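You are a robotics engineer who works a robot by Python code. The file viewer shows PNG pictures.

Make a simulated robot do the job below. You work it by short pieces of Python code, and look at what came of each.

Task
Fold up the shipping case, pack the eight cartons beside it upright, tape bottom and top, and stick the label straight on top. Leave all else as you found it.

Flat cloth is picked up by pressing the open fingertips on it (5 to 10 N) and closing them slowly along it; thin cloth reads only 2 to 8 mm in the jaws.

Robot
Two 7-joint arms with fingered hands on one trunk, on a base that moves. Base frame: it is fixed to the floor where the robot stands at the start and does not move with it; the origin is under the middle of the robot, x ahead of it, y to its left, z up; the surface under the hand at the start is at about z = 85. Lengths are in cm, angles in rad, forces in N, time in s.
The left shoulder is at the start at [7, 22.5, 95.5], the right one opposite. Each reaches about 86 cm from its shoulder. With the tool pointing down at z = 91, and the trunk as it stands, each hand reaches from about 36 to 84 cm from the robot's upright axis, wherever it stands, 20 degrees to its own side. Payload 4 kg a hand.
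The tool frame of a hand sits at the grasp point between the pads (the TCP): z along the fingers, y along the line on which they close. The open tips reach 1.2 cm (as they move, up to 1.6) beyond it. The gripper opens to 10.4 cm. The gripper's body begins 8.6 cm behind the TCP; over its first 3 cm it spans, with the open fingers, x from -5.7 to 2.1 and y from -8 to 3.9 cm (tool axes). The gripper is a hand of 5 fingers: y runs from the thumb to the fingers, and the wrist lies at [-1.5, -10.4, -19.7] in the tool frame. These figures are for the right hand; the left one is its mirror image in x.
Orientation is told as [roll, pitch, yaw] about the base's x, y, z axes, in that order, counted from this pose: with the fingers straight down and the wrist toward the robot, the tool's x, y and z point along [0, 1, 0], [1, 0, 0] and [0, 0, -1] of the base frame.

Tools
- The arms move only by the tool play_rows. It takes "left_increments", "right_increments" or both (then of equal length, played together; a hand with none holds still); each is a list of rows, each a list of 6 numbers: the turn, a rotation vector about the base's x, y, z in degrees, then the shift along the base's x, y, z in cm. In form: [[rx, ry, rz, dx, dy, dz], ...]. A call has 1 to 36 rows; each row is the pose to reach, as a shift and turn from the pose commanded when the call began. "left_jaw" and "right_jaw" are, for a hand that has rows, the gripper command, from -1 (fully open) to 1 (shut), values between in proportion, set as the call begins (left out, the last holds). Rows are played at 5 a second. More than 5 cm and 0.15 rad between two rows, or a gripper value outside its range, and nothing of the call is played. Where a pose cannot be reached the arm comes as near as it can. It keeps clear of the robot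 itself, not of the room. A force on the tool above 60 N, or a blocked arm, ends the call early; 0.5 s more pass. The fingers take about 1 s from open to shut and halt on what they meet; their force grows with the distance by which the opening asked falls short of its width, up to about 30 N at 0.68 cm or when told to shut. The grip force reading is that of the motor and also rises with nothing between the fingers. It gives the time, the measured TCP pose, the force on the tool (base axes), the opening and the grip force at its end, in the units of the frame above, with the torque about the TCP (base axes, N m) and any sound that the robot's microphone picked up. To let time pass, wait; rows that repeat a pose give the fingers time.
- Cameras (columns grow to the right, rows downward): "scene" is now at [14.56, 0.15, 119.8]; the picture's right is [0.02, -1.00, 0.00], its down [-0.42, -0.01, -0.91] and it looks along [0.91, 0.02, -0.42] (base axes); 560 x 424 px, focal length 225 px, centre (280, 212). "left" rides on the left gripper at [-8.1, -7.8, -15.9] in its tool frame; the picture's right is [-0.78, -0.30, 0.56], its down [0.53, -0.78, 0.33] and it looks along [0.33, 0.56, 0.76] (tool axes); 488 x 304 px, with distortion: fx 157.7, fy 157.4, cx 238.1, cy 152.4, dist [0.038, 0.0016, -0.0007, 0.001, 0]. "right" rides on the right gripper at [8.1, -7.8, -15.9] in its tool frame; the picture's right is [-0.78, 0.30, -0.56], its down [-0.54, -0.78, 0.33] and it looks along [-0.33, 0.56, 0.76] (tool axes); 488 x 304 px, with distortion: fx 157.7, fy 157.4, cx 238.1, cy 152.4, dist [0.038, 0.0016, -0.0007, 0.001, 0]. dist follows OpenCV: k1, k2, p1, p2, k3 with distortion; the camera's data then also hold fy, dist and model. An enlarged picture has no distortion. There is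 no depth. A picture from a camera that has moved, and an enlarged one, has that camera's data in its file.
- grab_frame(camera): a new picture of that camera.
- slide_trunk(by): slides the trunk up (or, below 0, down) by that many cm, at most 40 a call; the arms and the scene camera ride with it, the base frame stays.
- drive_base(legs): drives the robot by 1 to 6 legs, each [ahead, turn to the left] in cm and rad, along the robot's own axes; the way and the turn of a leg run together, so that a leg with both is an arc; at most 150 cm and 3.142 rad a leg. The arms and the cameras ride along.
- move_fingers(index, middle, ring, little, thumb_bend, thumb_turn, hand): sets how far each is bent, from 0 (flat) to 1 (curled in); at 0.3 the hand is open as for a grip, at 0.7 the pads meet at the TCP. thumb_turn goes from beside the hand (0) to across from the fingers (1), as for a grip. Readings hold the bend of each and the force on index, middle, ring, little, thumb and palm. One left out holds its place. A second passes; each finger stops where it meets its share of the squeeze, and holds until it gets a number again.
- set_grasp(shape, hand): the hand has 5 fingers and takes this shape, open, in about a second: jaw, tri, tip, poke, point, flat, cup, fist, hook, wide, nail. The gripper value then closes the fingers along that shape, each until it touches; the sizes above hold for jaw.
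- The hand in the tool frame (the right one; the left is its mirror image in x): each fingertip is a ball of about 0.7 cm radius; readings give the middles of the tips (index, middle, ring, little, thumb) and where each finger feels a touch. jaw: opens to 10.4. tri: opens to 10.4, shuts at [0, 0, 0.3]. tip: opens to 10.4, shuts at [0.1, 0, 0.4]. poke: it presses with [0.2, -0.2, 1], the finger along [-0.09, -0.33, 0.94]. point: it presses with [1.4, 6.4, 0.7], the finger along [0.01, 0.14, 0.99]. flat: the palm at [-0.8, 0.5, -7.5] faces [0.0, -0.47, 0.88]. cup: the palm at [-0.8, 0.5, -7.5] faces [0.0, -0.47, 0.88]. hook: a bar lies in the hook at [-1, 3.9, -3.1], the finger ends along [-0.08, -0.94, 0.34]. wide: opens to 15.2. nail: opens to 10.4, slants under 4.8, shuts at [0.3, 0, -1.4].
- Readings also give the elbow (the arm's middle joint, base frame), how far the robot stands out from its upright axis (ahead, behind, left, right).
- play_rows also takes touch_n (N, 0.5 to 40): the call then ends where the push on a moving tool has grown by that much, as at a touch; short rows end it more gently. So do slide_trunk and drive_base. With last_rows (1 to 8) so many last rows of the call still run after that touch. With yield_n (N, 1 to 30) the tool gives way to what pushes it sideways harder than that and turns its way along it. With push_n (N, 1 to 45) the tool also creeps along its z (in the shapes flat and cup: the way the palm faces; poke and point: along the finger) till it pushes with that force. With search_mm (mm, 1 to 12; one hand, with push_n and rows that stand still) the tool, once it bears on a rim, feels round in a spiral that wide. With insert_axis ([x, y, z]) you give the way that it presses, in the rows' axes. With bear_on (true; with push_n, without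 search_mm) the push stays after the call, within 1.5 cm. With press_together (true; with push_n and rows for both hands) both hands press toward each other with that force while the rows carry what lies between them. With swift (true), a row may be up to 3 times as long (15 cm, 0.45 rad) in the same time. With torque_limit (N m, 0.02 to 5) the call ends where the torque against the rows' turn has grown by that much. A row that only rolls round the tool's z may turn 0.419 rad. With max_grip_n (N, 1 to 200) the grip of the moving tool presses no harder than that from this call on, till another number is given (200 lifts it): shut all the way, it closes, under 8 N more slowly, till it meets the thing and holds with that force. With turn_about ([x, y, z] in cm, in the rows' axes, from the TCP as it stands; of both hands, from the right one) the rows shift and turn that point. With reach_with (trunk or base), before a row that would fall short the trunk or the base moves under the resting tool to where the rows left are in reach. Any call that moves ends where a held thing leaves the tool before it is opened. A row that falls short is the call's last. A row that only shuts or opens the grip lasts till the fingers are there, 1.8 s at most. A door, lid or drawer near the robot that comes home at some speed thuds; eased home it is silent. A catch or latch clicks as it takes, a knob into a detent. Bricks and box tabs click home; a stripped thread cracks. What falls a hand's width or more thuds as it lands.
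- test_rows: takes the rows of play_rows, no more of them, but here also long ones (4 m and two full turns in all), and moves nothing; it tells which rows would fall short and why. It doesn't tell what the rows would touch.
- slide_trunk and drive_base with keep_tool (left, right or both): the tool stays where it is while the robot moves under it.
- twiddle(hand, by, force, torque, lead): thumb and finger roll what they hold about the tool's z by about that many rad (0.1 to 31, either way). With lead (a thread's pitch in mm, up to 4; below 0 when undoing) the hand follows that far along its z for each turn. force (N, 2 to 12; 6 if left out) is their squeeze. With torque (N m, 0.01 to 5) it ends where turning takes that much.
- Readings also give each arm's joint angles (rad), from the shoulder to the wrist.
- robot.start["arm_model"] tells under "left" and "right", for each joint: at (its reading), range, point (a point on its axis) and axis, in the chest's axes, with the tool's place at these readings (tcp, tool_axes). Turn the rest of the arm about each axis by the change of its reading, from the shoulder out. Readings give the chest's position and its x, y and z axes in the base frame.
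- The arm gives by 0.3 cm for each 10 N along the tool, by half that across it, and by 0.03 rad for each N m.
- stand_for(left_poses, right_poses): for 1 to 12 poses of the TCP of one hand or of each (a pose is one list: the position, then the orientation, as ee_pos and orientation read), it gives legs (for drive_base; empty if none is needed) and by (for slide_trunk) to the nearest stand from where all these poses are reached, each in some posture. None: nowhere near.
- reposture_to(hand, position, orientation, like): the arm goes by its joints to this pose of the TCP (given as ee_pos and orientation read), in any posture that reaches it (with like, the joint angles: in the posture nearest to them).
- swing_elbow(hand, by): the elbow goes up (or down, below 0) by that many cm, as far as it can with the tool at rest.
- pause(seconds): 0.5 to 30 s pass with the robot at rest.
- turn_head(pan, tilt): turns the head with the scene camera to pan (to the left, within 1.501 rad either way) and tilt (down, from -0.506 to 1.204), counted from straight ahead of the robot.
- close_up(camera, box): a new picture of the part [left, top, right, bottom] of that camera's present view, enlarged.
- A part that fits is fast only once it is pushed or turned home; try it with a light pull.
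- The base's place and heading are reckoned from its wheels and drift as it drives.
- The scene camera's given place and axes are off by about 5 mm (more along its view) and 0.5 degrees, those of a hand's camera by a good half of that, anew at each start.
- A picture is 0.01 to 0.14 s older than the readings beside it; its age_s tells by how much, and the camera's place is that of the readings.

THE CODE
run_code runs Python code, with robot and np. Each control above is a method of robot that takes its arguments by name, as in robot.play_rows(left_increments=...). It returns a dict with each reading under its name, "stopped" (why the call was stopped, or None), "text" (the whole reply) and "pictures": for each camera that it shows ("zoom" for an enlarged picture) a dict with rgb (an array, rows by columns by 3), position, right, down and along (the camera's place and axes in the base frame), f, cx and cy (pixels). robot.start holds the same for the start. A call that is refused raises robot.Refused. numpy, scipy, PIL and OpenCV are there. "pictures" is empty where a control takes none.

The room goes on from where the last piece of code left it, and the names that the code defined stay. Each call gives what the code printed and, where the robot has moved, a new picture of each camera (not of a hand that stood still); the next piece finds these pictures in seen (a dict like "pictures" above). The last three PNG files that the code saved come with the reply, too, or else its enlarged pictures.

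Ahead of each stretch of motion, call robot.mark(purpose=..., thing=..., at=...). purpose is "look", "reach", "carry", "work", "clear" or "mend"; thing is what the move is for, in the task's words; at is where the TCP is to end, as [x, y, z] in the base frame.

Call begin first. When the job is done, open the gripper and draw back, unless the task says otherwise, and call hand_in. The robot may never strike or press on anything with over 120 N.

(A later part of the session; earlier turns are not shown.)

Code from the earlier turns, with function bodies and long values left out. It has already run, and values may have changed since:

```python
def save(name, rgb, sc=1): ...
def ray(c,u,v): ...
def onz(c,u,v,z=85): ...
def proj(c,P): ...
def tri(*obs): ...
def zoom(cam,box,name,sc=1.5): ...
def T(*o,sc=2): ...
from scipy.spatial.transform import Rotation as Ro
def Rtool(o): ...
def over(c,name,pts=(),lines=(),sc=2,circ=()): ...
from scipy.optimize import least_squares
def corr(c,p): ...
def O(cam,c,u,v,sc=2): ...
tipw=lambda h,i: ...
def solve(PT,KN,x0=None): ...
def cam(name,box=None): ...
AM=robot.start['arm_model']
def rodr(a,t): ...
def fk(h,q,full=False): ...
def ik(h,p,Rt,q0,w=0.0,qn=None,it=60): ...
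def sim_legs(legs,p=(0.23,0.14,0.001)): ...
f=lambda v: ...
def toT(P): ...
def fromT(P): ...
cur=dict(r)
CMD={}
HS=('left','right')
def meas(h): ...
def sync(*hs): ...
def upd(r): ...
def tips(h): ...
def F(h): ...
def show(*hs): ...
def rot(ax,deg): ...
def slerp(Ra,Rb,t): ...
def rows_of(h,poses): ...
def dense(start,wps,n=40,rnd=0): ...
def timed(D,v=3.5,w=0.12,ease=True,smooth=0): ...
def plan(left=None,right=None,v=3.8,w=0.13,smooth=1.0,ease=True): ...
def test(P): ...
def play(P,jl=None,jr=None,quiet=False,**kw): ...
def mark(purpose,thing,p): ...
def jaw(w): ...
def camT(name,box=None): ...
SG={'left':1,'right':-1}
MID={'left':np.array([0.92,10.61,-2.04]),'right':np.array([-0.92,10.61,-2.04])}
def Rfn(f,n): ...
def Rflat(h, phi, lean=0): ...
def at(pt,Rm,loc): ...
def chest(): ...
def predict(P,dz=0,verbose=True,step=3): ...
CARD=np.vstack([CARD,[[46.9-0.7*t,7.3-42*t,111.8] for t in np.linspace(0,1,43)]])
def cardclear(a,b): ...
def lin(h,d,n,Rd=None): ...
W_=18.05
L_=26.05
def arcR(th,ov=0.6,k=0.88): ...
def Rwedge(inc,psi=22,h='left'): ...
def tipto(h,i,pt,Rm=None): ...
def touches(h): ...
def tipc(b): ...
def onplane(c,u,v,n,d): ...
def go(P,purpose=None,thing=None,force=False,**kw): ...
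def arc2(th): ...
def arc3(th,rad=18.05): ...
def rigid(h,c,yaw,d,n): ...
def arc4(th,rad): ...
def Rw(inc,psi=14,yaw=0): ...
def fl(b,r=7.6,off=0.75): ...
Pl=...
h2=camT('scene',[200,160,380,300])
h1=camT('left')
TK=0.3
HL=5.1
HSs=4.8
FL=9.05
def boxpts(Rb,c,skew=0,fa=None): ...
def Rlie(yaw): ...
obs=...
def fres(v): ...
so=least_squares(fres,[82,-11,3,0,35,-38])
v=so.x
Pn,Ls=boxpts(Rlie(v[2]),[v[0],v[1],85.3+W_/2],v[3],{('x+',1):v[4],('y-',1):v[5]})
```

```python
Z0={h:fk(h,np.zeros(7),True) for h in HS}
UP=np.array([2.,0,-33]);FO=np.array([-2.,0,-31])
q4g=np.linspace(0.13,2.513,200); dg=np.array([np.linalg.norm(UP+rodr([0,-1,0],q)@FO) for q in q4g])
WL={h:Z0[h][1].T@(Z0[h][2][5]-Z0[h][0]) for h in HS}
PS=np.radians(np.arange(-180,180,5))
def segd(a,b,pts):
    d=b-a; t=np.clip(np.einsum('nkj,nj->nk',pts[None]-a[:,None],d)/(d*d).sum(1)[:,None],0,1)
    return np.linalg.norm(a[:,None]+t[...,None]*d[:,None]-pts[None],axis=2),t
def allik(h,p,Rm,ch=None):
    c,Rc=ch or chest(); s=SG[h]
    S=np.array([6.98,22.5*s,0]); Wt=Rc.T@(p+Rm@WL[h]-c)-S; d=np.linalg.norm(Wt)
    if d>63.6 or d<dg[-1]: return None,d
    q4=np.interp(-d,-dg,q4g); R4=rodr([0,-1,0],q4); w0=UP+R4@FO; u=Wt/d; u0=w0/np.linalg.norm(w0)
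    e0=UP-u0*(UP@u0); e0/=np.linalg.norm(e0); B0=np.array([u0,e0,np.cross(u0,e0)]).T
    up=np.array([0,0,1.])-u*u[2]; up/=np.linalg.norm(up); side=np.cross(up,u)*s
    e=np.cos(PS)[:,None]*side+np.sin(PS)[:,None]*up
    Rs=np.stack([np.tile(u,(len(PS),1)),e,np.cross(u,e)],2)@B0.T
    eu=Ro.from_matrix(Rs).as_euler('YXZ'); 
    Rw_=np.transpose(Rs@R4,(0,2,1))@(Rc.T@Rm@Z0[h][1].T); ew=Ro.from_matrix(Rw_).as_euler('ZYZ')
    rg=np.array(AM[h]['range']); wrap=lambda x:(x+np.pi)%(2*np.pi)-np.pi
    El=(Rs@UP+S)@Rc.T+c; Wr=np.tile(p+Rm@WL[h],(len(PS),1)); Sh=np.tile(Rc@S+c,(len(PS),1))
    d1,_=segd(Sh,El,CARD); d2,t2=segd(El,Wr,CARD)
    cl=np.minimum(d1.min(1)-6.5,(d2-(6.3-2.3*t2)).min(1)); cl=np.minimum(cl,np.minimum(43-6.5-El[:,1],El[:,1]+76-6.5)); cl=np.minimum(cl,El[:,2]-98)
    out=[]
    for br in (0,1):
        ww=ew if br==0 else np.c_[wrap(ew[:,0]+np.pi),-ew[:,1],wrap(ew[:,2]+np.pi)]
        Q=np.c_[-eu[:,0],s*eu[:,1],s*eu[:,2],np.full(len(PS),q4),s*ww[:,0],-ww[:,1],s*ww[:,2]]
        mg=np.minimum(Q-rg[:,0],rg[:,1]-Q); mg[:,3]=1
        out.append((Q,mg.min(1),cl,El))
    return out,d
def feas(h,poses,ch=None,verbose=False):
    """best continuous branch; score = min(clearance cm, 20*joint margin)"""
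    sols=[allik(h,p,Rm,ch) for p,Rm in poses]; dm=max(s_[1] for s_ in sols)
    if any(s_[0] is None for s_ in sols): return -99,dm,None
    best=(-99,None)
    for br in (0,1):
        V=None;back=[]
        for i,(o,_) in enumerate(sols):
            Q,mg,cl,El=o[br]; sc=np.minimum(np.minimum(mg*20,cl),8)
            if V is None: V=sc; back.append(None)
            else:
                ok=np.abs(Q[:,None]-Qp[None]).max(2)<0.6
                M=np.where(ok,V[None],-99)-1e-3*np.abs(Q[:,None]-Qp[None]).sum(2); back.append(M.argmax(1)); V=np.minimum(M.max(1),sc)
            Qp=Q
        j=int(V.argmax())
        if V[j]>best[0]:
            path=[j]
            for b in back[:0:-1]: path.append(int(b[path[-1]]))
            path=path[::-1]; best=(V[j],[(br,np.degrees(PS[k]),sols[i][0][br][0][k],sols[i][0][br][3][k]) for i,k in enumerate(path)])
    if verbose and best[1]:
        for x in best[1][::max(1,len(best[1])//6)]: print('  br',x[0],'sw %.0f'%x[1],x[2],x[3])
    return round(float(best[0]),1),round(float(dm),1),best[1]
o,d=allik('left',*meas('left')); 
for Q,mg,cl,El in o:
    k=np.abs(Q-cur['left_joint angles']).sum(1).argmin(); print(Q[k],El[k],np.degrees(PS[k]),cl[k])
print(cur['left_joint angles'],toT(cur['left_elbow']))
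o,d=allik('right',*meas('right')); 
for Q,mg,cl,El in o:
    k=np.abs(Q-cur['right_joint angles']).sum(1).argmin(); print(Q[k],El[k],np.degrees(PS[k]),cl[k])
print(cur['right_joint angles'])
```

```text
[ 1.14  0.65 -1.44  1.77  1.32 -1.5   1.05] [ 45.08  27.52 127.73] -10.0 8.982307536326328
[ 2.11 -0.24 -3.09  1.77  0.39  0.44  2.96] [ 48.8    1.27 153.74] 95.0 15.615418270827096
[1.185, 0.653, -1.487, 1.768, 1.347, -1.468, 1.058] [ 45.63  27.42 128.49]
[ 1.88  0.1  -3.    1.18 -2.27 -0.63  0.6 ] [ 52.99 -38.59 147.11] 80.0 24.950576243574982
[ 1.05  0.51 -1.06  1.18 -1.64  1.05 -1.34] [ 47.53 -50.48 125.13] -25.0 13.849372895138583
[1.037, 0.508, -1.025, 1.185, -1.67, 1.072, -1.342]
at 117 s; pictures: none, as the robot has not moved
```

```python
def gunR(t,lam):
    t=np.array([np.cos(np.radians(t)),np.sin(np.radians(t)),0]); l=np.radians(lam); Z=np.array([0,0,1.])
    return np.array([np.cos(l)*Z+np.sin(l)*t,-np.cos(l)*t+np.sin(l)*Z,np.cross(Z,t)]).T
def grip(case,gam,ag):
    g=np.radians(gam); z=np.array([-np.sin(g),0,-np.cos(g)]); y=np.array([0,1. if case==2 else -1.,0])
    return np.array([ag,2.9,-0.3]),np.array([np.cross(y,z),y,z]).T
def stroke(xb,yb,t,zt):
    tv=np.array([np.cos(np.radians(t)),np.sin(np.radians(t)),0]); c=np.array([xb,yb,0.]); e=14.45
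    return [(c+s_*tv+[0,0,zt+dz],gunR(t,l)) for s_,dz,l in [(-e,-5,-10),(-e,1,0),(-7,1.1,10),(0,1.1,22),(7,1.1,35),(e-1,1.1,48),(e,-1,58),(e,-5,58),(e,-5,35)]]
def gunpts(p,Rg):
    L_=[(a,2.9+b,w) for a in (17,21,25,29.2) for b in (-1,1) for w in (-1.7,1.7)]+[(10.47+4.8*np.cos(k),5.77+4.8*np.sin(k),w) for k in np.linspace(0,6.28,9) for w in (-2.9,2.7)]
    return np.array(L_)@Rg.T+p
HANDP={h:np.array([[-SG[h]*x,y,z] for x,y,z in [(8.1,-7.8,-15.9),(-1.5,-4,-12),(-1.5,2,-7),(0,-4,-5),(-4,2,-5),(-1.5,-7,-15)]]) for h in HS}; HANDR=np.array([2.6,4.5,3,2.5,2,4.8])
def cardd(pts): return np.linalg.norm(pts[:,None]-CARD[None],axis=2).min(1)
c0,Rc0=chest()
res=[]
for t in (90,105,120,150,165,180,195,210):
  for xb in (68,71,74,78):
    for yb in (-20,-30,-38):
      for case,ag in ((1,18.7),(2,22)):
        for gam in (0,25):
          gp,gR=grip(case,gam,ag); sc=[];hz=[]
          for zt in (104.4,95.6):
            St=stroke(xb,yb,t,zt); poses=[(p+Rg@gp,Rg@gR) for p,Rg in St]
            gc=min(min(cardd(gunpts(p,Rg)).min()-1 for p,Rg in St),min((cardd(HANDP['right']@Rm.T+p)-HANDR).min() for p,Rm in poses),min(98-(HANDP['right']@Rm.T+p)[:,0].max()-3 for p,Rm in poses))
            if gc<1: sc=None;break
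            b=max((feas('right',poses,(c0*[1,1,0]+[0,0,z],Rc0))[:2]+(z,) for z in (124,133,142)))
            if b[0]<0: sc=None;break
            sc.append(min(b[0],gc));hz.append(b)
          if sc: res.append((round(min(sc),1),t,xb,yb,case,gam,hz))
res.sort(key=lambda x:-x[0])
for t in (90,105,120,150,165,180,195,210):
    for x in [x for x in res if x[1]==t][:5]: print(x)
```

```text
Traceback (most recent call last):
  File "code71", line 27, in <module>
    b=max((feas('right',poses,(c0*[1,1,0]+[0,0,z],Rc0))[:2]+(z,) for z in (124,133,142)))
  File "code71", line 27, in <genexpr>
    b=max((feas('right',poses,(c0*[1,1,0]+[0,0,z],Rc0))[:2]+(z,) for z in (124,133,142)))
           ~~~~^^^^^^^^^^^^^^^^^^^^^^^^^^^^^^^^^^^^^^^^
  File "code70", line 33, in feas
    sols=[allik(h,p,Rm,ch) for p,Rm in poses]; dm=max(s_[1] for s_ in sols)
          ~~~~~^^^^^^^^^^^
  File "code70", line 19, in allik
    Rw_=np.transpose(Rs@R4,(0,2,1))@(Rc.T@Rm@Z0[h][1].T); ew=Ro.from_matrix(Rw_).as_euler('ZYZ')
                                                             ~~~~~~~~~~~~~~^^^^^
ValueError: Non-positive determinant (left-handed or null coordinate frame) in rotation matrix 0: [[ 0.65  0.27  0.71]
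 [-0.14  0.96 -0.23]
 [ 0.75 -0.05 -0.66]].
at 117 s; pictures: none, as the robot has not moved
```

```python
def grip(case,gam,ag):
    g=np.radians(gam); z=np.array([-np.sin(g),0,-np.cos(g)]); y=np.array([0,1. if case==2 else -1.,0])
    return np.array([ag,2.9,-0.3]),np.array([-np.cross(y,z),y,z]).T
import time
t0=time.time(); res=[]
for t in (90,105,120,150,165,180,195,210):
  for xb in (68,71,74,78):
    for yb in (-20,-30,-38):
      for case,ag in ((1,18.7),(2,22)):
        for gam in (0,25):
          gp,gR=grip(case,gam,ag); sc=[];hz=[]
          for zt in (95.6,104.4):
            St=stroke(xb,yb,t,zt); poses=[(p+Rg@gp,Rg@gR) for p,Rg in St]
            gc=min(min(cardd(gunpts(p,Rg)).min()-1 for p,Rg in St),min((cardd(HANDP['right']@Rm.T+p)-HANDR).min() for p,Rm in poses),min(98-(HANDP['right']@Rm.T+p)[:,0].max()-3 for p,Rm in poses))
            if gc<1: sc=None;break
            b=max((feas('right',poses,(c0*[1,1,0]+[0,0,z],Rc0))[:2]+(z,) for z in (124,133,142)))
            if b[0]<0: sc=None;break
            sc.append(min(b[0],gc));hz.append(b)
          if sc: res.append((round(float(min(sc)),1),t,xb,yb,case,gam,hz))
res.sort(key=lambda x:-x[0]); print(time.time()-t0)
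for t in (90,105,120,150,165,180,195,210):
    for x in [x for x in res if x[1]==t][:5]: print(x)
```

```text
18.57273006439209
(8.0, 90, 78, -38, 1, 25, [(8.0, 55.3, 133), (8.0, 55.4, 142)])
(7.4, 90, 74, -38, 1, 25, [(7.6, 56.0, 142), (8.0, 52.5, 142)])
(5.0, 90, 74, -30, 1, 25, [(5.0, 52.6, 124), (5.4, 52.6, 133)])
(4.7, 90, 78, -30, 1, 0, [(4.7, 49.8, 124), (8.0, 49.9, 133)])
(4.5, 90, 71, -38, 1, 25, [(5.0, 54.1, 142), (8.0, 50.5, 142)])
(4.6, 105, 78, -38, 1, 25, [(4.6, 62.2, 124), (8.0, 62.3, 133)])
(4.5, 105, 78, -30, 1, 25, [(4.5, 59.6, 133), (8.0, 59.7, 142)])
(2.6, 105, 78, -20, 1, 25, [(2.6, 53.7, 124), (2.7, 53.6, 124)])
(2.4, 105, 78, -30, 1, 0, [(2.4, 56.7, 124), (7.5, 54.9, 124)])
(2.3, 105, 78, -38, 1, 0, [(2.3, 61.2, 124), (6.8, 59.5, 124)])
at 117 s; pictures: none, as the robot has not moved
```

```python
def chs(z,hd=0,dx=0,dy=0): return (c0*[1,1,0]+[dx,dy,z],rot('z',hd)@Rc0)
t0=time.time(); res=[]; why={}
for t in (180,190,200,210):
  for xb in (67,70,73):
    for yb in (-28,-33,-38,-42):
      for case,ag in ((2,22),):
        for gam in (0,20,35):
          gp,gR=grip(case,gam,ag)
          SS={zt:stroke(xb,yb,t,zt) for zt in (95.6,104.4)}; PP_={zt:[(p+Rg@gp,Rg@gR) for p,Rg in SS[zt]] for zt in SS}
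          gc=min(min(min(cardd(gunpts(p,Rg)).min()-1 for p,Rg in SS[zt]),min((cardd(HANDP['right']@Rm.T+p)-HANDR).min() for p,Rm in PP_[zt])) for zt in SS)
          if gc<1: continue
          for hd in (0,12,24):
            hz=[max((feas('right',PP_[zt],chs(z,hd))[:2]+(z,) for z in (122,130,138))) for zt in SS]
            res.append((round(float(min(gc,hz[0][0],hz[1][0])),1),t,xb,yb,gam,hd,round(float(gc),1),hz))
res.sort(key=lambda x:-x[0]); print(time.time()-t0)
for hd in (0,12,24):
    for x in [x for x in res if x[5]==hd][:8]: print(x)
```

```text
70.57371520996094
(0.7, 180, 67, -42, 0, 0, 3.4, [(0.7, 62.7, 122), (3.8, 62.5, 130)])
(-0.2, 190, 67, -38, 0, 0, 3.0, [(-0.2, 63.5, 122), (2.8, 63.4, 130)])
(-99.0, 180, 67, -42, 20, 0, 3.4, [(-99, np.float64(65.56410028427342), 138), (-99.0, 63.6, 138)])
(-99.0, 180, 67, -42, 35, 0, 3.4, [(-99, np.float64(64.35542416292174), 138), (-99, np.float64(63.54077365520772), 122)])
(-99.0, 180, 70, -42, 0, 0, 3.5, [(-99, np.float64(69.63020213779838), 138), (-99, np.float64(66.85690169556658), 138)])
(-99.0, 180, 70, -42, 20, 0, 3.5, [(-99, np.float64(68.21956690056034), 138), (-99, np.float64(66.28623060150619), 138)])
(-99.0, 180, 70, -42, 35, 0, 3.5, [(-99, np.float64(67.09563735529628), 138), (-99, np.float64(66.31466278159971), 122)])
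(-99.0, 180, 73, -42, 0, 0, 3.9, [(-99, np.float64(72.21150366455214), 138), (-99, np.float64(69.54122336280605), 138)])
(5.4, 190, 67, -42, 35, 12, 7.0, [(5.4, 61.2, 130), (5.5, 61.2, 138)])
(4.3, 200, 67, -38, 35, 12, 6.4, [(4.3, 61.3, 130), (4.4, 61.0, 130)])
(3.8, 190, 70, -38, 35, 12, 3.8, [(6.5, 62.8, 130), (7.1, 62.7, 138)])
(3.7, 210, 67, -33, 35, 12, 5.2, [(3.7, 61.5, 130), (3.9, 61.2, 130)])
(3.5, 180, 70, -42, 20, 12, 3.5, [(6.2, 63.2, 130), (6.6, 63.0, 138)])
(3.5, 180, 70, -42, 35, 12, 3.5, [(5.3, 62.4, 130), (5.3, 62.3, 138)])
(3.4, 180, 67, -42, 20, 12, 3.4, [(5.6, 60.5, 130), (5.7, 60.4, 138)])
(3.4, 180, 67, -42, 35, 12, 3.4, [(5.3, 61.1, 138), (3.8, 59.6, 138)])
(4.4, 190, 70, -42, 35, 24, 7.5, [(4.4, 61.5, 130), (4.5, 61.2, 130)])
(4.2, 190, 73, -38, 35, 24, 4.2, [(5.9, 62.8, 130), (6.2, 62.7, 138)])
(4.1, 210, 73, -28, 35, 24, 4.1, [(4.7, 63.3, 130), (4.8, 63.0, 130)])
(3.9, 180, 73, -42, 20, 24, 3.9, [(5.5, 63.6, 130), (5.5, 63.5, 138)])
(3.8, 180, 73, -42, 35, 24, 3.9, [(3.9, 62.8, 130), (3.8, 62.7, 138)])
(3.8, 190, 70, -38, 35, 24, 3.8, [(5.3, 60.0, 130), (5.2, 59.9, 138)])
(3.8, 200, 73, -33, 35, 24, 3.8, [(5.3, 62.8, 130), (5.5, 62.7, 138)])
(3.5, 180, 70, -42, 20, 24, 3.5, [(4.7, 61.0, 130), (4.5, 60.9, 138)])
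at 117 s; pictures: none, as the robot has not moved
```

```python
def Rdir(head,inc,roll=0):
    a=np.radians(inc); R_=Rfn([np.cos(a),0,-np.sin(a)],[-np.sin(a),0,-np.cos(a)])
    f=np.array([np.cos(a),0,-np.sin(a)])
    return rot('z',head)@Ro.from_rotvec(f*np.radians(roll)).as_matrix()@R_
ga=np.array([-0.9885,-0.151,0]);gb=np.array([-0.151,0.9885,0]); GH=(np.array([72.6,-57.0,88.3]),np.array([ga,gb,[0,0,1]]).T)
def lhold(xb,yb,t,zt,dh=20):
    tv=np.array([np.cos(np.radians(t)),np.sin(np.radians(t)),0]); lf=np.cross(tv,[0,0,1.]); c=np.array([xb,yb,zt+0.7])
    Rm=Rdir(t+90+dh,14)
    return [at(c+4*tv-1*lf,Rm,MID['left']),at(c+3*tv+5.5*lf,Rm,MID['left'])]
t0=time.time(); res=[]
for t,xb,yb in [(185,68,-40),(190,68,-38),(195,69,-36),(200,69,-35),(190,71,-38),(200,71,-33),(210,70,-31)]:
    for gam in (15,30):
        gp,gR=grip(2,gam,22)
        SS={zt:stroke(xb,yb,t,zt) for zt in (95.6,104.4)}; PP_={zt:[(p+Rg@gp,Rg@gR) for p,Rg in SS[zt]] for zt in SS}
        gc=min(min(min(cardd(gunpts(p,Rg)).min()-1 for p,Rg in SS[zt]),min((cardd(HANDP['right']@Rm.T+p)-HANDR).min() for p,Rm in PP_[zt])) for zt in SS)
        for hd,dx,dy in ((10,0,0),(18,0,0),(25,0,0),(8,1,-7),(15,1,-7),(8,1,-12)):
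            hz=[]
            for zt in SS:
                cand=[]
                for z in (124,129,134,140):
                    a=feas('right',PP_[zt],chs(z,hd,dx,dy))[:2]
                    if a[0]<0: cand.append((-99,z,a)); continue
                    b=feas('left',lhold(xb,yb,t,zt),chs(z,hd,dx,dy))[:2]
                    cand.append((min(a[0],b[0],(64-a[1])*2,(64-b[1])*2),z,a,b))
                hz.append(max(cand,key=lambda x:x[0]))
            pk=max((feas('right',[(GH[0]+GH[1]@gp,GH[1]@gR)],chs(z,hd,dx,dy))[0],z) for z in (128,135,142))
            res.append((round(float(min(gc,hz[0][0],hz[1][0],pk[0])),1),t,xb,yb,gam,(hd,dx,dy),round(float(gc),1),hz,pk))
res.sort(key=lambda x:-x[0]); print(time.time()-t0)
for x in res[:10]: print(x)
for x in [x for x in res if x[5][2]==0][:6]: print(x)
```

```text
31.946658849716187
(3.0, 190, 71, -38, 15, (8, 1, -7), 3.7, [(3.0, 124, (3.1, 62.3), (3.0, 45.4)), (4.0, 129, (4.7, 62.0), (6.1, 44.2))], (8.0, 142))
(2.8, 190, 71, -38, 15, (8, 1, -12), 3.7, [(2.8, 129, (3.6, 62.2), (2.8, 45.4)), (4.799999999999997, 134, (6.6, 61.6), (6.1, 43.8))], (8.0, 142))
(2.7, 185, 68, -40, 15, (8, 1, -7), 3.3, [(2.7, 129, (5.4, 59.5), (2.7, 46.7)), (5.4, 134, (6.6, 58.8), (5.4, 45.1))], (8.0, 142))
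(2.7, 185, 68, -40, 30, (8, 1, -7), 3.3, [(2.7, 129, (4.7, 58.9), (2.7, 46.7)), (4.7, 140, (4.7, 59.2), (5.4, 47.7))], (8.0, 142))
(2.5, 190, 71, -38, 15, (15, 1, -7), 3.7, [(2.5, 129, (6.0, 60.9), (2.5, 49.7)), (6.1, 134, (6.3, 60.3), (6.1, 48.3))], (8.0, 142))
(2.5, 190, 71, -38, 30, (15, 1, -7), 3.7, [(2.5, 129, (5.5, 60.3), (2.5, 49.7)), (5.8, 140, (5.8, 60.6), (6.1, 50.7))], (8.0, 142))
(2.4, 185, 68, -40, 15, (8, 1, -12), 3.3, [(2.4, 129, (3.6, 58.3), (2.4, 44.7)), (5.4, 134, (6.0, 57.6), (5.4, 43.0))], (8.0, 142))
(2.0, 185, 68, -40, 15, (15, 1, -7), 3.3, [(2.0, 129, (5.5, 57.5), (2.0, 49.1)), (5.4, 140, (5.9, 58.0), (5.4, 50.0))], (8.0, 142))
(2.0, 185, 68, -40, 30, (15, 1, -7), 3.3, [(2.0, 129, (3.5, 56.9), (2.0, 49.1)), (3.5, 140, (3.5, 57.2), (5.4, 50.0))], (8.0, 142))
(1.8, 185, 68, -40, 15, (10, 0, 0), 3.3, [(1.8, 129, (4.9, 62.1), (1.8, 51.6)), (5.0, 134, (5.0, 61.5), (5.4, 50.2))], (8.0, 142))
(1.8, 185, 68, -40, 15, (10, 0, 0), 3.3, [(1.8, 129, (4.9, 62.1), (1.8, 51.6)), (5.0, 134, (5.0, 61.5), (5.4, 50.2))], (8.0, 142))
(1.8, 185, 68, -40, 30, (10, 0, 0), 3.3, [(1.8, 129, (6.4, 61.4), (1.8, 51.6)), (5.4, 134, (6.7, 61.1), (5.4, 50.2))], (8.0, 142))
(0.7, 190, 68, -38, 15, (10, 0, 0), 3.2, [(0.7, 129, (4.5, 62.4), (0.7, 49.9)), (3.8, 134, (4.5, 61.8), (3.8, 48.5))], (8.0, 142))
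(0.7, 190, 68, -38, 30, (10, 0, 0), 3.2, [(0.7, 129, (6.3, 61.6), (0.7, 49.9)), (3.8, 129, (4.7, 61.2), (3.8, 47.0))], (8.0, 142))
(0.7, 190, 71, -38, 15, (18, 0, 0), 3.7, [(0.7, 124, (1.9, 62.4), (0.7, 53.0)), (3.3, 129, (3.3, 62.1), (3.4, 52.0))], (8.0, 142))
(0.7, 190, 71, -38, 30, (18, 0, 0), 3.7, [(0.7, 124, (3.4, 62.0), (0.7, 53.0)), (3.4, 129, (4.4, 62.0), (3.4, 52.0))], (8.0, 142))
at 117 s; pictures: none, as the robot has not moved
```

```python
BX=dict(c=np.array([81.85,-10.97,94.33]),yaw=2.6)
def sidegrip(h,gap,phi=72,lean=4):
    s=SG[h]; Rz=rot('z',BX['yaw']); Rm=Rz@Rflat(h,phi,lean)
    return at(BX['c']+Rz@np.array([2.3,s*(L_/2+TK+0.55+gap),2.3]),Rm,MID[h])
def carry(poses0,c0_,wps):
    """poses0: dict hand->(p,R) at box centre c0_; wps: list of (centre, rotation matrix applied)"""
    return {h:[(np.array(c)+Rr@(p-c0_),Rr@Rm) for c,Rr in wps] for h,(p,Rm) in poses0.items()}
G0={h:sidegrip(h,-0.65) for h in HS}
Ry=lambda a,yw=0: rot('z',yw)@rot('y',a)@rot('z',-BX['yaw'])
wps=[([81.3,-12,96.5],Ry(3,2.5)),([79,-15,100.3],Ry(18,2)),([75,-18.5,103.3],Ry(42,1)),([72,-20.5,103],Ry(68,0)),([70.5,-21,101],Ry(86,0)),([70.5,-21,99.9],Ry(90,0))]
Wp=carry(G0,BX['c'],wps)
for z in (130,134,139):
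    print(z,[feas(h,[G0[h]]+Wp[h],chs(z))[:2] for h in HS])
feas('left',[G0['left']]+Wp['left'],verbose=True);feas('right',[G0['right']]+Wp['right'],verbose=True)
sync('left')
PlL=plan(left=[at([68,3,100],slerp(CMD['left'][1],G0['left'][1],.45),MID['left']),at([77,5.2,98.5],G0['left'][1],MID['left']),sidegrip('left',0.6)])
_=predict(PlL,step=2)
```

```text
130 [(4.3, 61.3), (5.0, 60.1)]
134 [(3.7, 61.9), (4.0, 60.8)]
139 [(2.8, 62.9), (2.2, 61.9)]
  br 0 sw -40 [ 0.35  0.5  -0.77  1.42 -0.04 -0.11  2.39] [ 31.6   23.55 111.57]
  br 0 sw -30 [ 0.48  0.6  -0.96  1.53 -0.19 -0.25  2.74] [ 33.97  26.31 114.44]
  br 0 sw -20 [ 0.78  0.68 -1.19  1.71  0.39 -0.57  2.59] [ 39.29  28.46 120.37]
  br 0 sw -30 [ 0.89  0.54 -1.02  1.66  0.96 -1.05  2.34] [ 43.38  24.68 121.43]
  br 0 sw -35 [ 1.03  0.33 -0.97  1.26  1.3  -1.38  2.24] [ 47.87  18.54 123.57]
  br 0 sw -40 [ 1.11  0.13 -0.92  0.76  1.4  -1.57  2.09] [ 50.21  11.91 125.26]
  br 0 sw -40 [ 1.16  0.04 -0.92  0.52  1.42 -1.59  1.99] [ 51.01   8.98 126.77]
  br 0 sw -40 [ 0.41  0.46 -0.83  1.37  0.1  -0.1   2.27] [ 34.72 -49.41 111.8 ]
  br 0 sw -40 [ 0.41  0.51 -0.78  1.49  0.42 -0.23  1.99] [ 34.35 -50.87 112.38]
  br 0 sw -35 [ 0.51  0.65 -0.75  1.69  0.74 -0.62  1.98] [ 35.95 -54.77 115.9 ]
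  br 0 sw -40 [ 0.65  0.64 -0.6   1.67  1.07 -1.18  1.99] [ 39.11 -54.75 118.28]
  br 0 sw -45 [ 0.84  0.52 -0.59  1.32  1.24 -1.59  2.  ] [ 44.2  -51.32 120.72]
  br 0 sw -50 [ 0.98  0.36 -0.59  0.86  1.23 -1.78  1.91] [ 48.19 -46.3  122.89]
  br 0 sw -50 [ 1.04  0.3  -0.62  0.66  1.22 -1.78  1.84] [ 49.59 -44.4  124.3 ]
l 1 e0.0 el [ 42.75  30.53 128.31] wr [ 59.71   4.72 124.97] card 11.4 [ 1.13  0.76 -1.44  1.84  1.32 -1.32  1.12]
l 3 e0.0 el [ 39.01  33.66 127.92] wr [ 57.39   8.94 123.85] card 10.2 [ 1.03  0.9  -1.38  1.92  1.27 -1.11  1.21]
l 5 e0.0 el [ 35.33  35.95 127.66] wr [ 54.69  12.36 121.89] card 8.2 [ 0.92  1.01 -1.34  1.98  1.19 -0.86  1.32]
l 7 e0.0 el [ 32.97  36.75 126.76] wr [ 52.96  14.28 118.97] card 6.2 [ 0.8   1.06 -1.29  1.97  1.06 -0.61  1.49]
l 9 e0.0 el [ 31.37  36.18 124.14] wr [ 52.07  14.75 115.34] card 4.2 [ 0.63  1.02 -1.18  1.92  0.8  -0.41  1.75]
l 11 e0.0 el [ 28.6   33.72 118.89] wr [ 51.44  14.06 111.35] card 2.7 [ 0.36  0.9  -0.92  1.84  0.47 -0.3   2.  ]
l 13 e0.0 el [ 25.45  28.25 112.69] wr [ 51.46  12.19 107.15] card 2.4 [ 0.15  0.66 -0.65  1.73  0.25 -0.2   2.08]
l 15 e0.0 el [ 29.47  24.51 111.32] wr [ 56.33  10.36 104.69] card 2.8 [ 0.28  0.53 -0.69  1.49  0.25 -0.12  2.07]
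l 16 e0.0 el [ 31.01  23.84 111.5 ] wr [ 57.85   9.99 104.25] card 3.1 [ 0.33  0.51 -0.72  1.42  0.26 -0.1   2.08]
at 117 s; pictures: none, as the robot has not moved
```

```python
mark('reach','shipping case',sidegrip('left',0.5)[0])
upd(robot.set_grasp(shape='flat',hand='left')); sync('left')
PlL=plan(left=[at([65.5,4.3,99],Rflat('left',14,2),MID['left']),at([75,4.8,98.5],Rflat('left',40,3),MID['left']),sidegrip('left',0.5)])
o=predict(PlL,step=3)
if max(x[2][3][1] for x in o['left'])<34.5: go(PlL)
print(tips('left'))
```

```text
l 2 e0.0 el [ 43.76  29.39 128.3 ] wr [ 62.19   4.56 125.32] card 12.5 [ 1.14  0.72 -1.42  1.74  1.4  -1.39  1.26]
l 5 e0.0 el [ 41.73  31.31 127.91] wr [ 62.11   8.01 125.3 ] card 13.1 [ 1.09  0.79 -1.34  1.75  1.44 -1.29  1.53]
l 8 e0.0 el [ 39.72  32.91 127.55] wr [ 60.85  10.27 125.06] card 12.9 [ 1.03  0.86 -1.29  1.8   1.43 -1.16  1.87]
l 11 e0.0 el [ 38.13  33.91 127.12] wr [ 58.98  11.   124.75] card 12.0 [ 0.97  0.91 -1.25  1.87  1.34 -1.03  2.27]
l 14 e0.0 el [ 36.65  34.08 125.43] wr [ 57.58  11.57 120.86] card 8.9 [ 0.87  0.92 -1.24  1.86  1.02 -0.74  2.36]
l 17 e0.0 el [ 34.77  31.5  119.82] wr [ 57.05  11.04 112.71] card 4.3 [ 0.63  0.8  -1.12  1.7   0.43 -0.41  2.48]
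l 20 e0.0 el [ 31.55  24.44 112.08] wr [ 57.86   9.89 104.25] card 3.3 [ 0.36  0.53 -0.78  1.42 -0.08 -0.09  2.46]
l p [ 75.39  -3.06 100.5 ] err [-0.26  0.    0.26] 0.4deg F [-0.38  0.16  0.3 ] w 0.01 ff [0.0, 0.0, 0.0, 0.0, 0.0, 0.1] el [ 31.56  24.15 111.97] q [0.342, 0.529, -0.761, 1.436, -0.063, -0.099, 2.431]
[[ 82.88   3.46  99.25]
 [ 83.14   3.31  96.75]
 [ 81.6    3.48  94.94]
 [ 78.57   3.49  93.58]
 [ 79.44   3.76 103.43]]
at 123 s; pictures: scene, left
```

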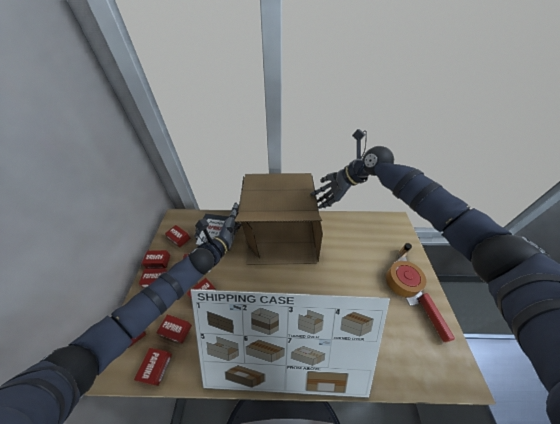

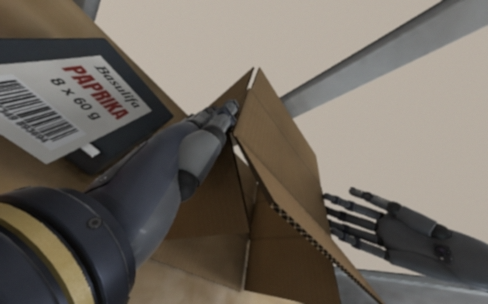

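```python
p,Rm=CMD['right']
Pl={'right':[(p+d,Rm) for d in np.array([[0,-0.3,0.25],[0,-0.9,0.35],[0,-1.6,0.5],[0,-2.2,1.0],[0,-3.2,1.4],[0,-4.5,1.5],[0,-5.2,1.5]])]}
go(Pl,'work','shipping case'); print(tips('right'))
h2=camT('scene',[200,160,380,300]); save('b.png',h2['rgb'],2)
h1=camT('left'); save('a.png',h1['rgb'],2)
```

```text
r p [ 80.4  -25.03 111.41] err [-0.14  0.09 -0.16] 0.4deg F [ 0.23  0.87 -0.2 ] w 4.12 ff [0.1, 0.1, 0.0, 0.0, 0.0, 0.0] el [ 46.03 -53.39 125.58] q [1.03, 0.6, -0.986, 1.192, -1.593, 1.133, -1.421]
[[ 83.91 -27.62 105.24]
 [ 83.33 -29.93 102.36]
 [ 80.93 -30.5  102.37]
 [ 78.27 -29.71 104.9 ]
 [ 86.25 -30.77 109.4 ]]
at 125 s; pictures: scene, right, b.png, a.png
```

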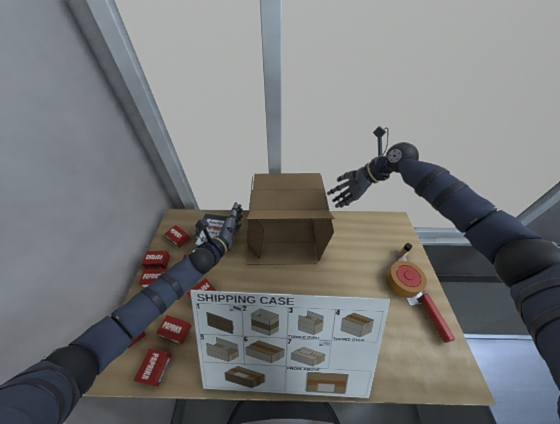

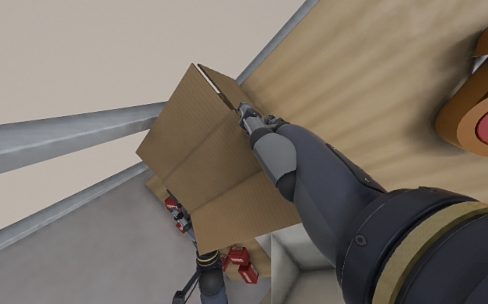

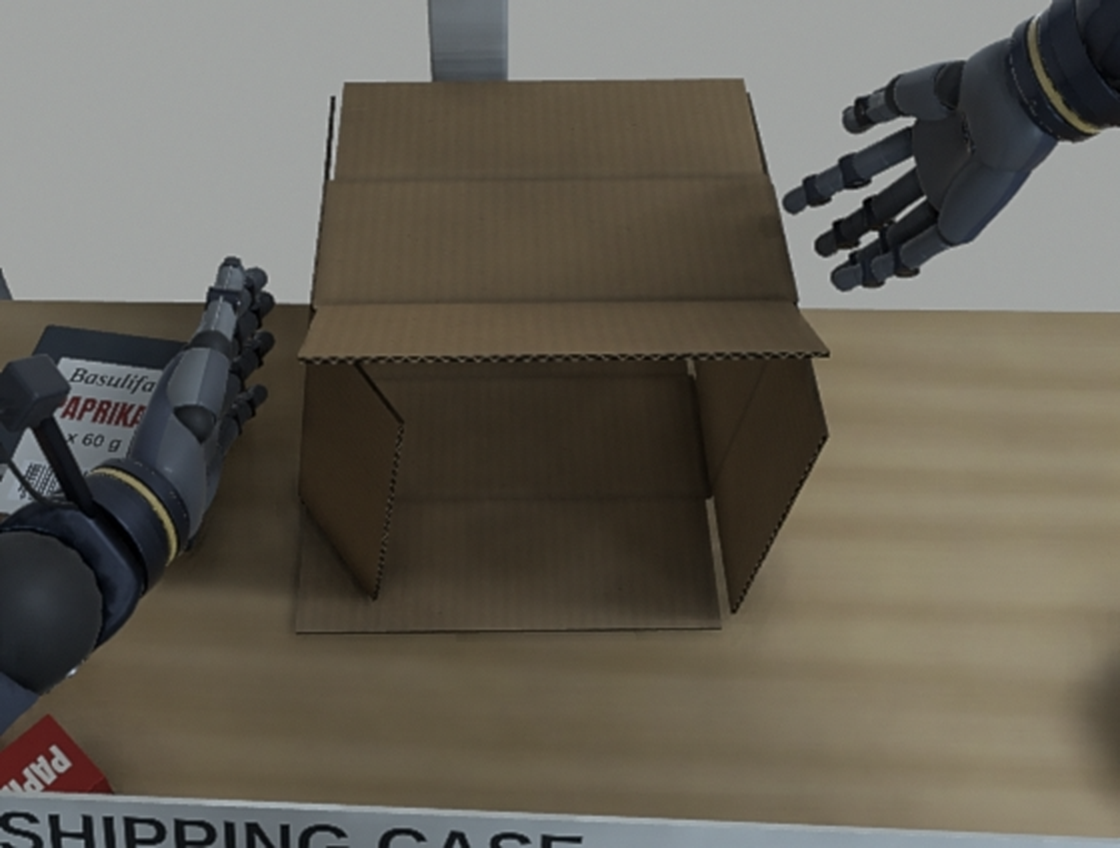

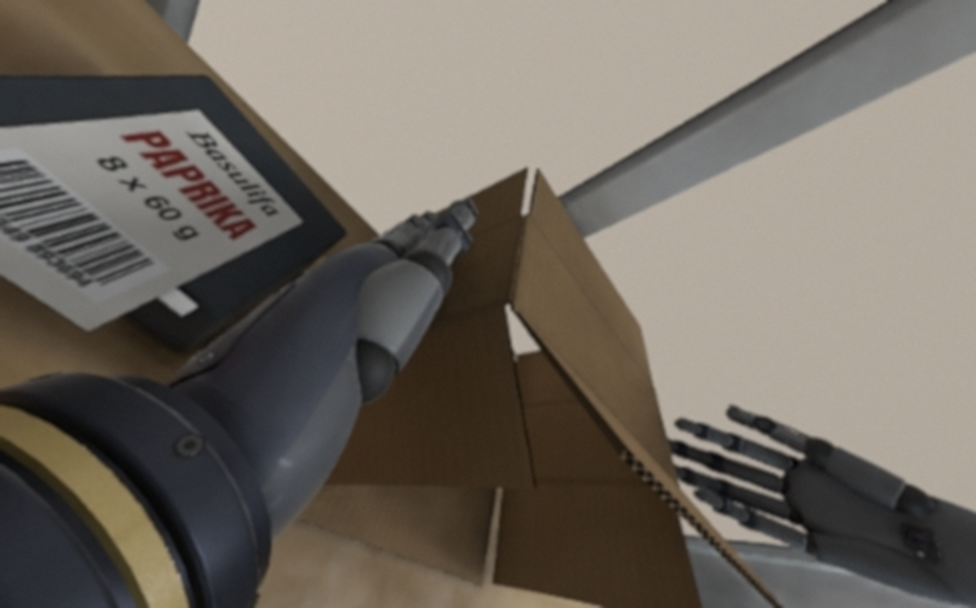

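```python
z=camT('scene',[240,240,290,278]); save('c.png',z['rgb'],2)
obs=[(('y-',-1,1,'t'),h2,345,83),(('y-',-1,-1,'t'),h2,744,79),(('y-',-1,1,'w'),h2,329,181),(('y-',1,-1,'w'),h2,797,300),(('y-',1,-1,'t'),h2,829,352),(('y-',1,1,'t'),h2,299,357),
(('y+',1,-1,'ti'),h2,720,628),(('y+',1,1,'ti'),h2,296,631),(('x-',1,1,'t'),h2,735,611),(('x-',1,-1,'t'),h2,829,434),(('x+',1,1,'t'),h2,373,598),(('x+',1,-1,'t'),h2,401,420),(('y-',-1,1,'t'),h1,538,171),(('y-',1,1,'w'),h1,511,303)]
def fres(v):
    Pn,_=boxpts(Rlie(v[2]),[v[0],v[1],85.3+W_/2*np.cos(np.radians(v[3]))],v[3],{('x+',1):v[4],('y-',1):v[5]})
    return np.concatenate([proj(c,Pn[k])-[u/2,w/2] for k,c,u,w in obs])
so=least_squares(fres,[82,-11,3,0,35,-38]); print(so.x,np.abs(so.fun).max()); v=so.x
Pn,Ls=boxpts(Rlie(v[2]),[v[0],v[1],85.3+W_/2*np.cos(np.radians(v[3]))],v[3],{('x+',1):v[4],('y-',1):v[5]}); over(h2,'a.png',lines=Ls); print(Pn[('x+',1,1,'t')],Pn[('x+',1,1,'ti')])
```

```text
[ 82.42 -12.71   2.23   8.43  35.14 -32.85] 5.3956612728129585
[69.7  -3.81 84.87] [69.88 -4.04 84.83]
at 125 s; pictures: c.png, a.png
```

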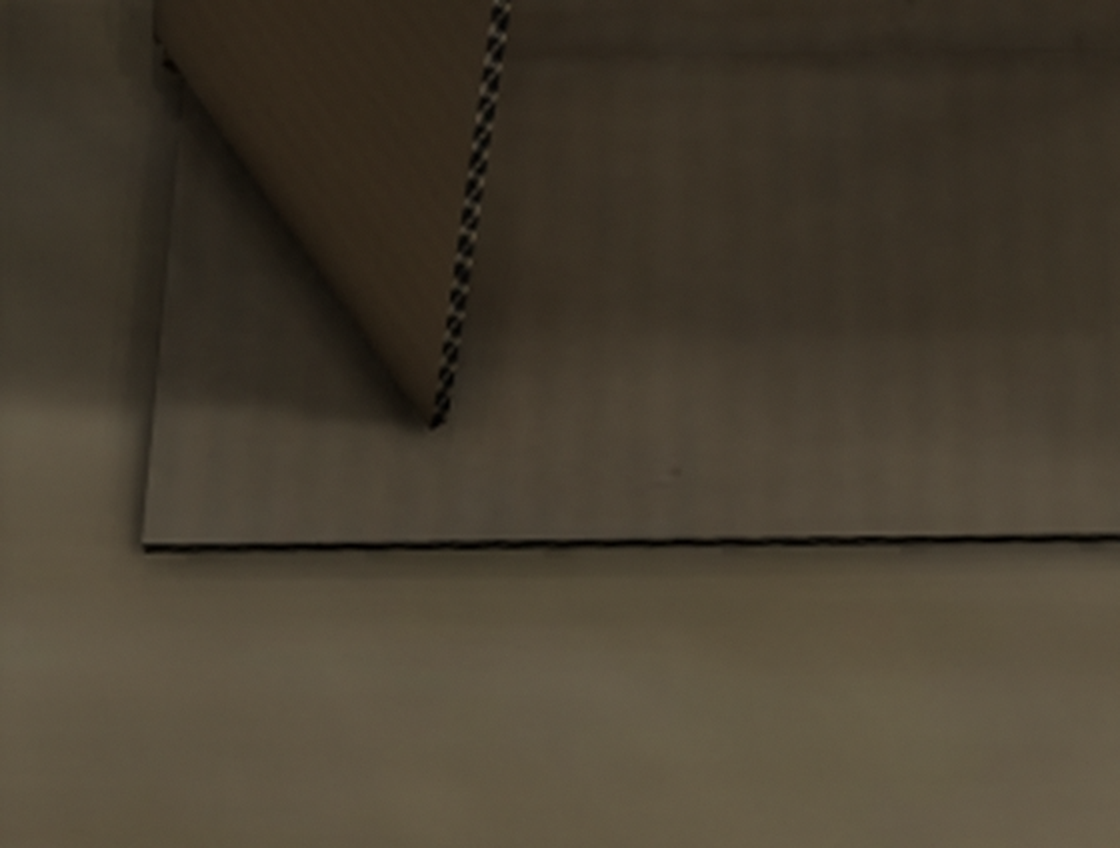

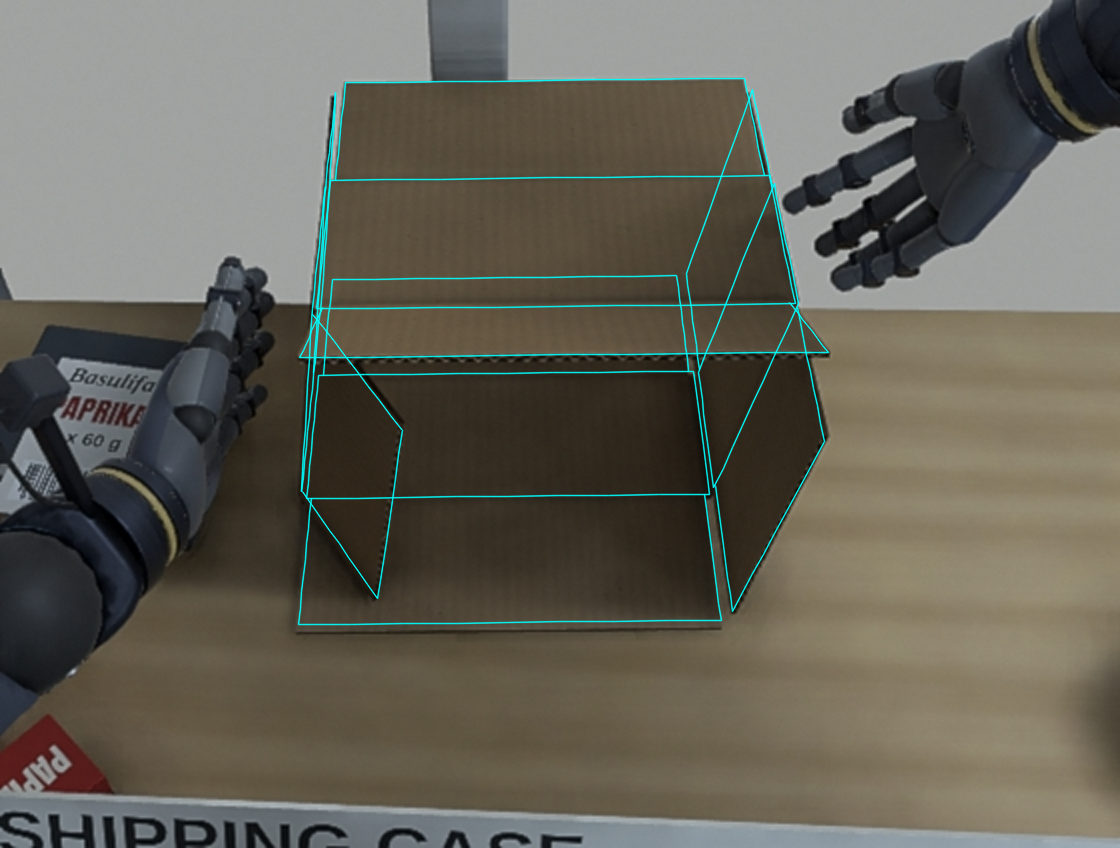

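```python
BX=dict(c=np.array([82.2,-12.8,94.33]),yaw=2.2)
mark('reach','shipping case',sidegrip('right',0.5)[0])
upd(robot.set_grasp(shape='flat',hand='right')); sync()
Pl=plan(right=[at([83.5,-29.5,99],Rflat('right',48,5),MID['right']),sidegrip('right',1.2)],left=[sidegrip('left',2.2),sidegrip('left',1.2)],v=3,w=0.13)
o=predict({'right':Pl['right']},step=2)
go(Pl)
print(tips('left'),tips('right'))
```

```text
r 1 e0.0 el [ 43.53 -55.06 123.52] wr [ 70.61 -39.83 123.09] card 14.6 [ 0.92  0.67 -1.    1.37 -1.74  0.9  -1.34]
r 3 e0.0 el [ 40.48 -56.34 121.19] wr [ 65.56 -38.24 118.33] card 10.7 [ 0.78  0.72 -1.02  1.53 -2.07  0.63 -1.16]
r 5 e0.0 el [ 37.66 -55.42 117.68] wr [ 62.23 -37.14 112.44] card 6.3 [ 0.61  0.68 -0.97  1.53 -2.44  0.39 -1.05]
r 7 e0.0 el [ 34.97 -52.46 113.68] wr [ 60.44 -36.47 105.86] card 4.0 [ 0.44  0.57 -0.85  1.41 -2.71  0.12 -1.09]
r 8 e0.0 el [ 34.48 -51.59 112.88] wr [ 60.15 -36.33 104.34] card 4.0 [ 0.42  0.54 -0.83  1.37 -2.75  0.05 -1.12]
l p [ 76.02  -4.21 100.39] err [-0.01 -0.06  0.15] 0.3deg F [ 0.19  0.58 -0.1 ] w 0.01 ff [0.0, 0.0, 0.1, 0.0, 0.0, 0.0] el [ 31.88  23.64 111.5 ] q [0.368, 0.51, -0.782, 1.417, -0.056, -0.11, 2.421]
r p [ 76.8  -21.79 100.43] err [-0.01  0.16  0.11] 0.2deg F [-0.46 -0.33  0.3 ] w 0.0 ff [0.0, 0.1, 0.1, 0.1, 0.1, 0.0] el [ 34.61 -52.01 112.63] q [0.414, 0.536, -0.82, 1.375, -2.637, 0.054, -1.241]
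[[ 83.57   2.24  99.17]
 [ 83.85   2.2   96.65]
 [ 82.27   2.31  94.87]
 [ 79.24   2.37  93.52]
 [ 80.15   2.54 103.37]] [[ 84.83 -27.64  99.15]
 [ 85.14 -27.6   96.69]
 [ 83.59 -27.69  94.87]
 [ 80.49 -27.96  93.48]
 [ 81.35 -28.15 103.24]]
at 129 s; pictures: scene, right, left
```

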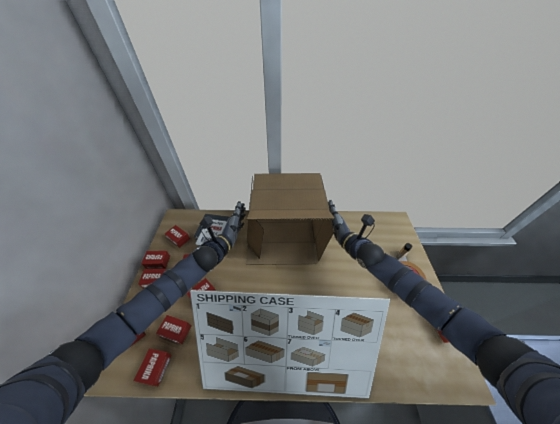

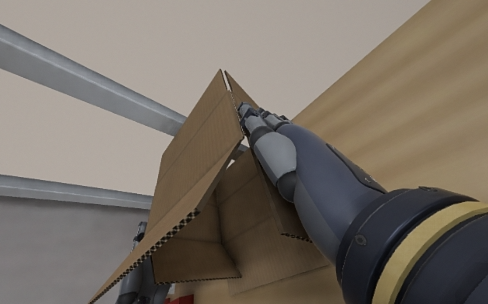

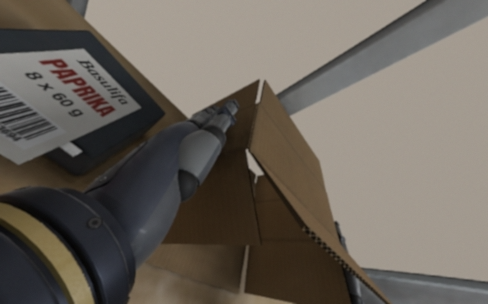

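```python
sync()
Pl=plan(left=[sidegrip('left',-0.6)],right=[sidegrip('right',-0.6)],v=0.6,smooth=0)
for h in HS: Pl[h]+=[Pl[h][-1]]*2
go(Pl,'work','shipping case')
print(touches('left'),touches('right'))
h2=camT('scene',[200,160,380,300]); save('b.png',h2['rgb'],2)
```

```text
l p [ 76.18  -5.54 100.17] err [ 0.08  0.41 -0.07] 1.0deg F [0.09 5.85 0.3 ] w 9.61 ff [0.5, 1.7, 1.9, 1.6, 0.0, 0.1] el [ 31.67  22.54 111.06] q [0.353, 0.461, -0.756, 1.414, -0.08, -0.138, 2.398]
r p [ 76.66 -20.61 100.18] err [-0.08 -0.47 -0.14] 0.6deg F [ 0.11 -4.57 -0.4 ] w 9.58 ff [0.7, 0.9, 0.4, 0.1, 3.1, 0.0] el [ 33.56 -49.69 111.31] q [0.36, 0.459, -0.719, 1.375, -2.449, 0.101, -1.531]
[array([83.55,  0.5 , 98.86]), array([84.09,  0.71, 96.44]), array([82.45,  0.75, 94.65]), array([79.39,  0.64, 93.29]), None] [array([ 84.54, -26.17,  99.02]), array([ 84.91, -25.99,  96.53]), array([ 83.35, -26.03,  94.6 ]), None, array([ 81.13, -26.58, 102.99])]
at 131 s; pictures: scene, right, left, b.png
```

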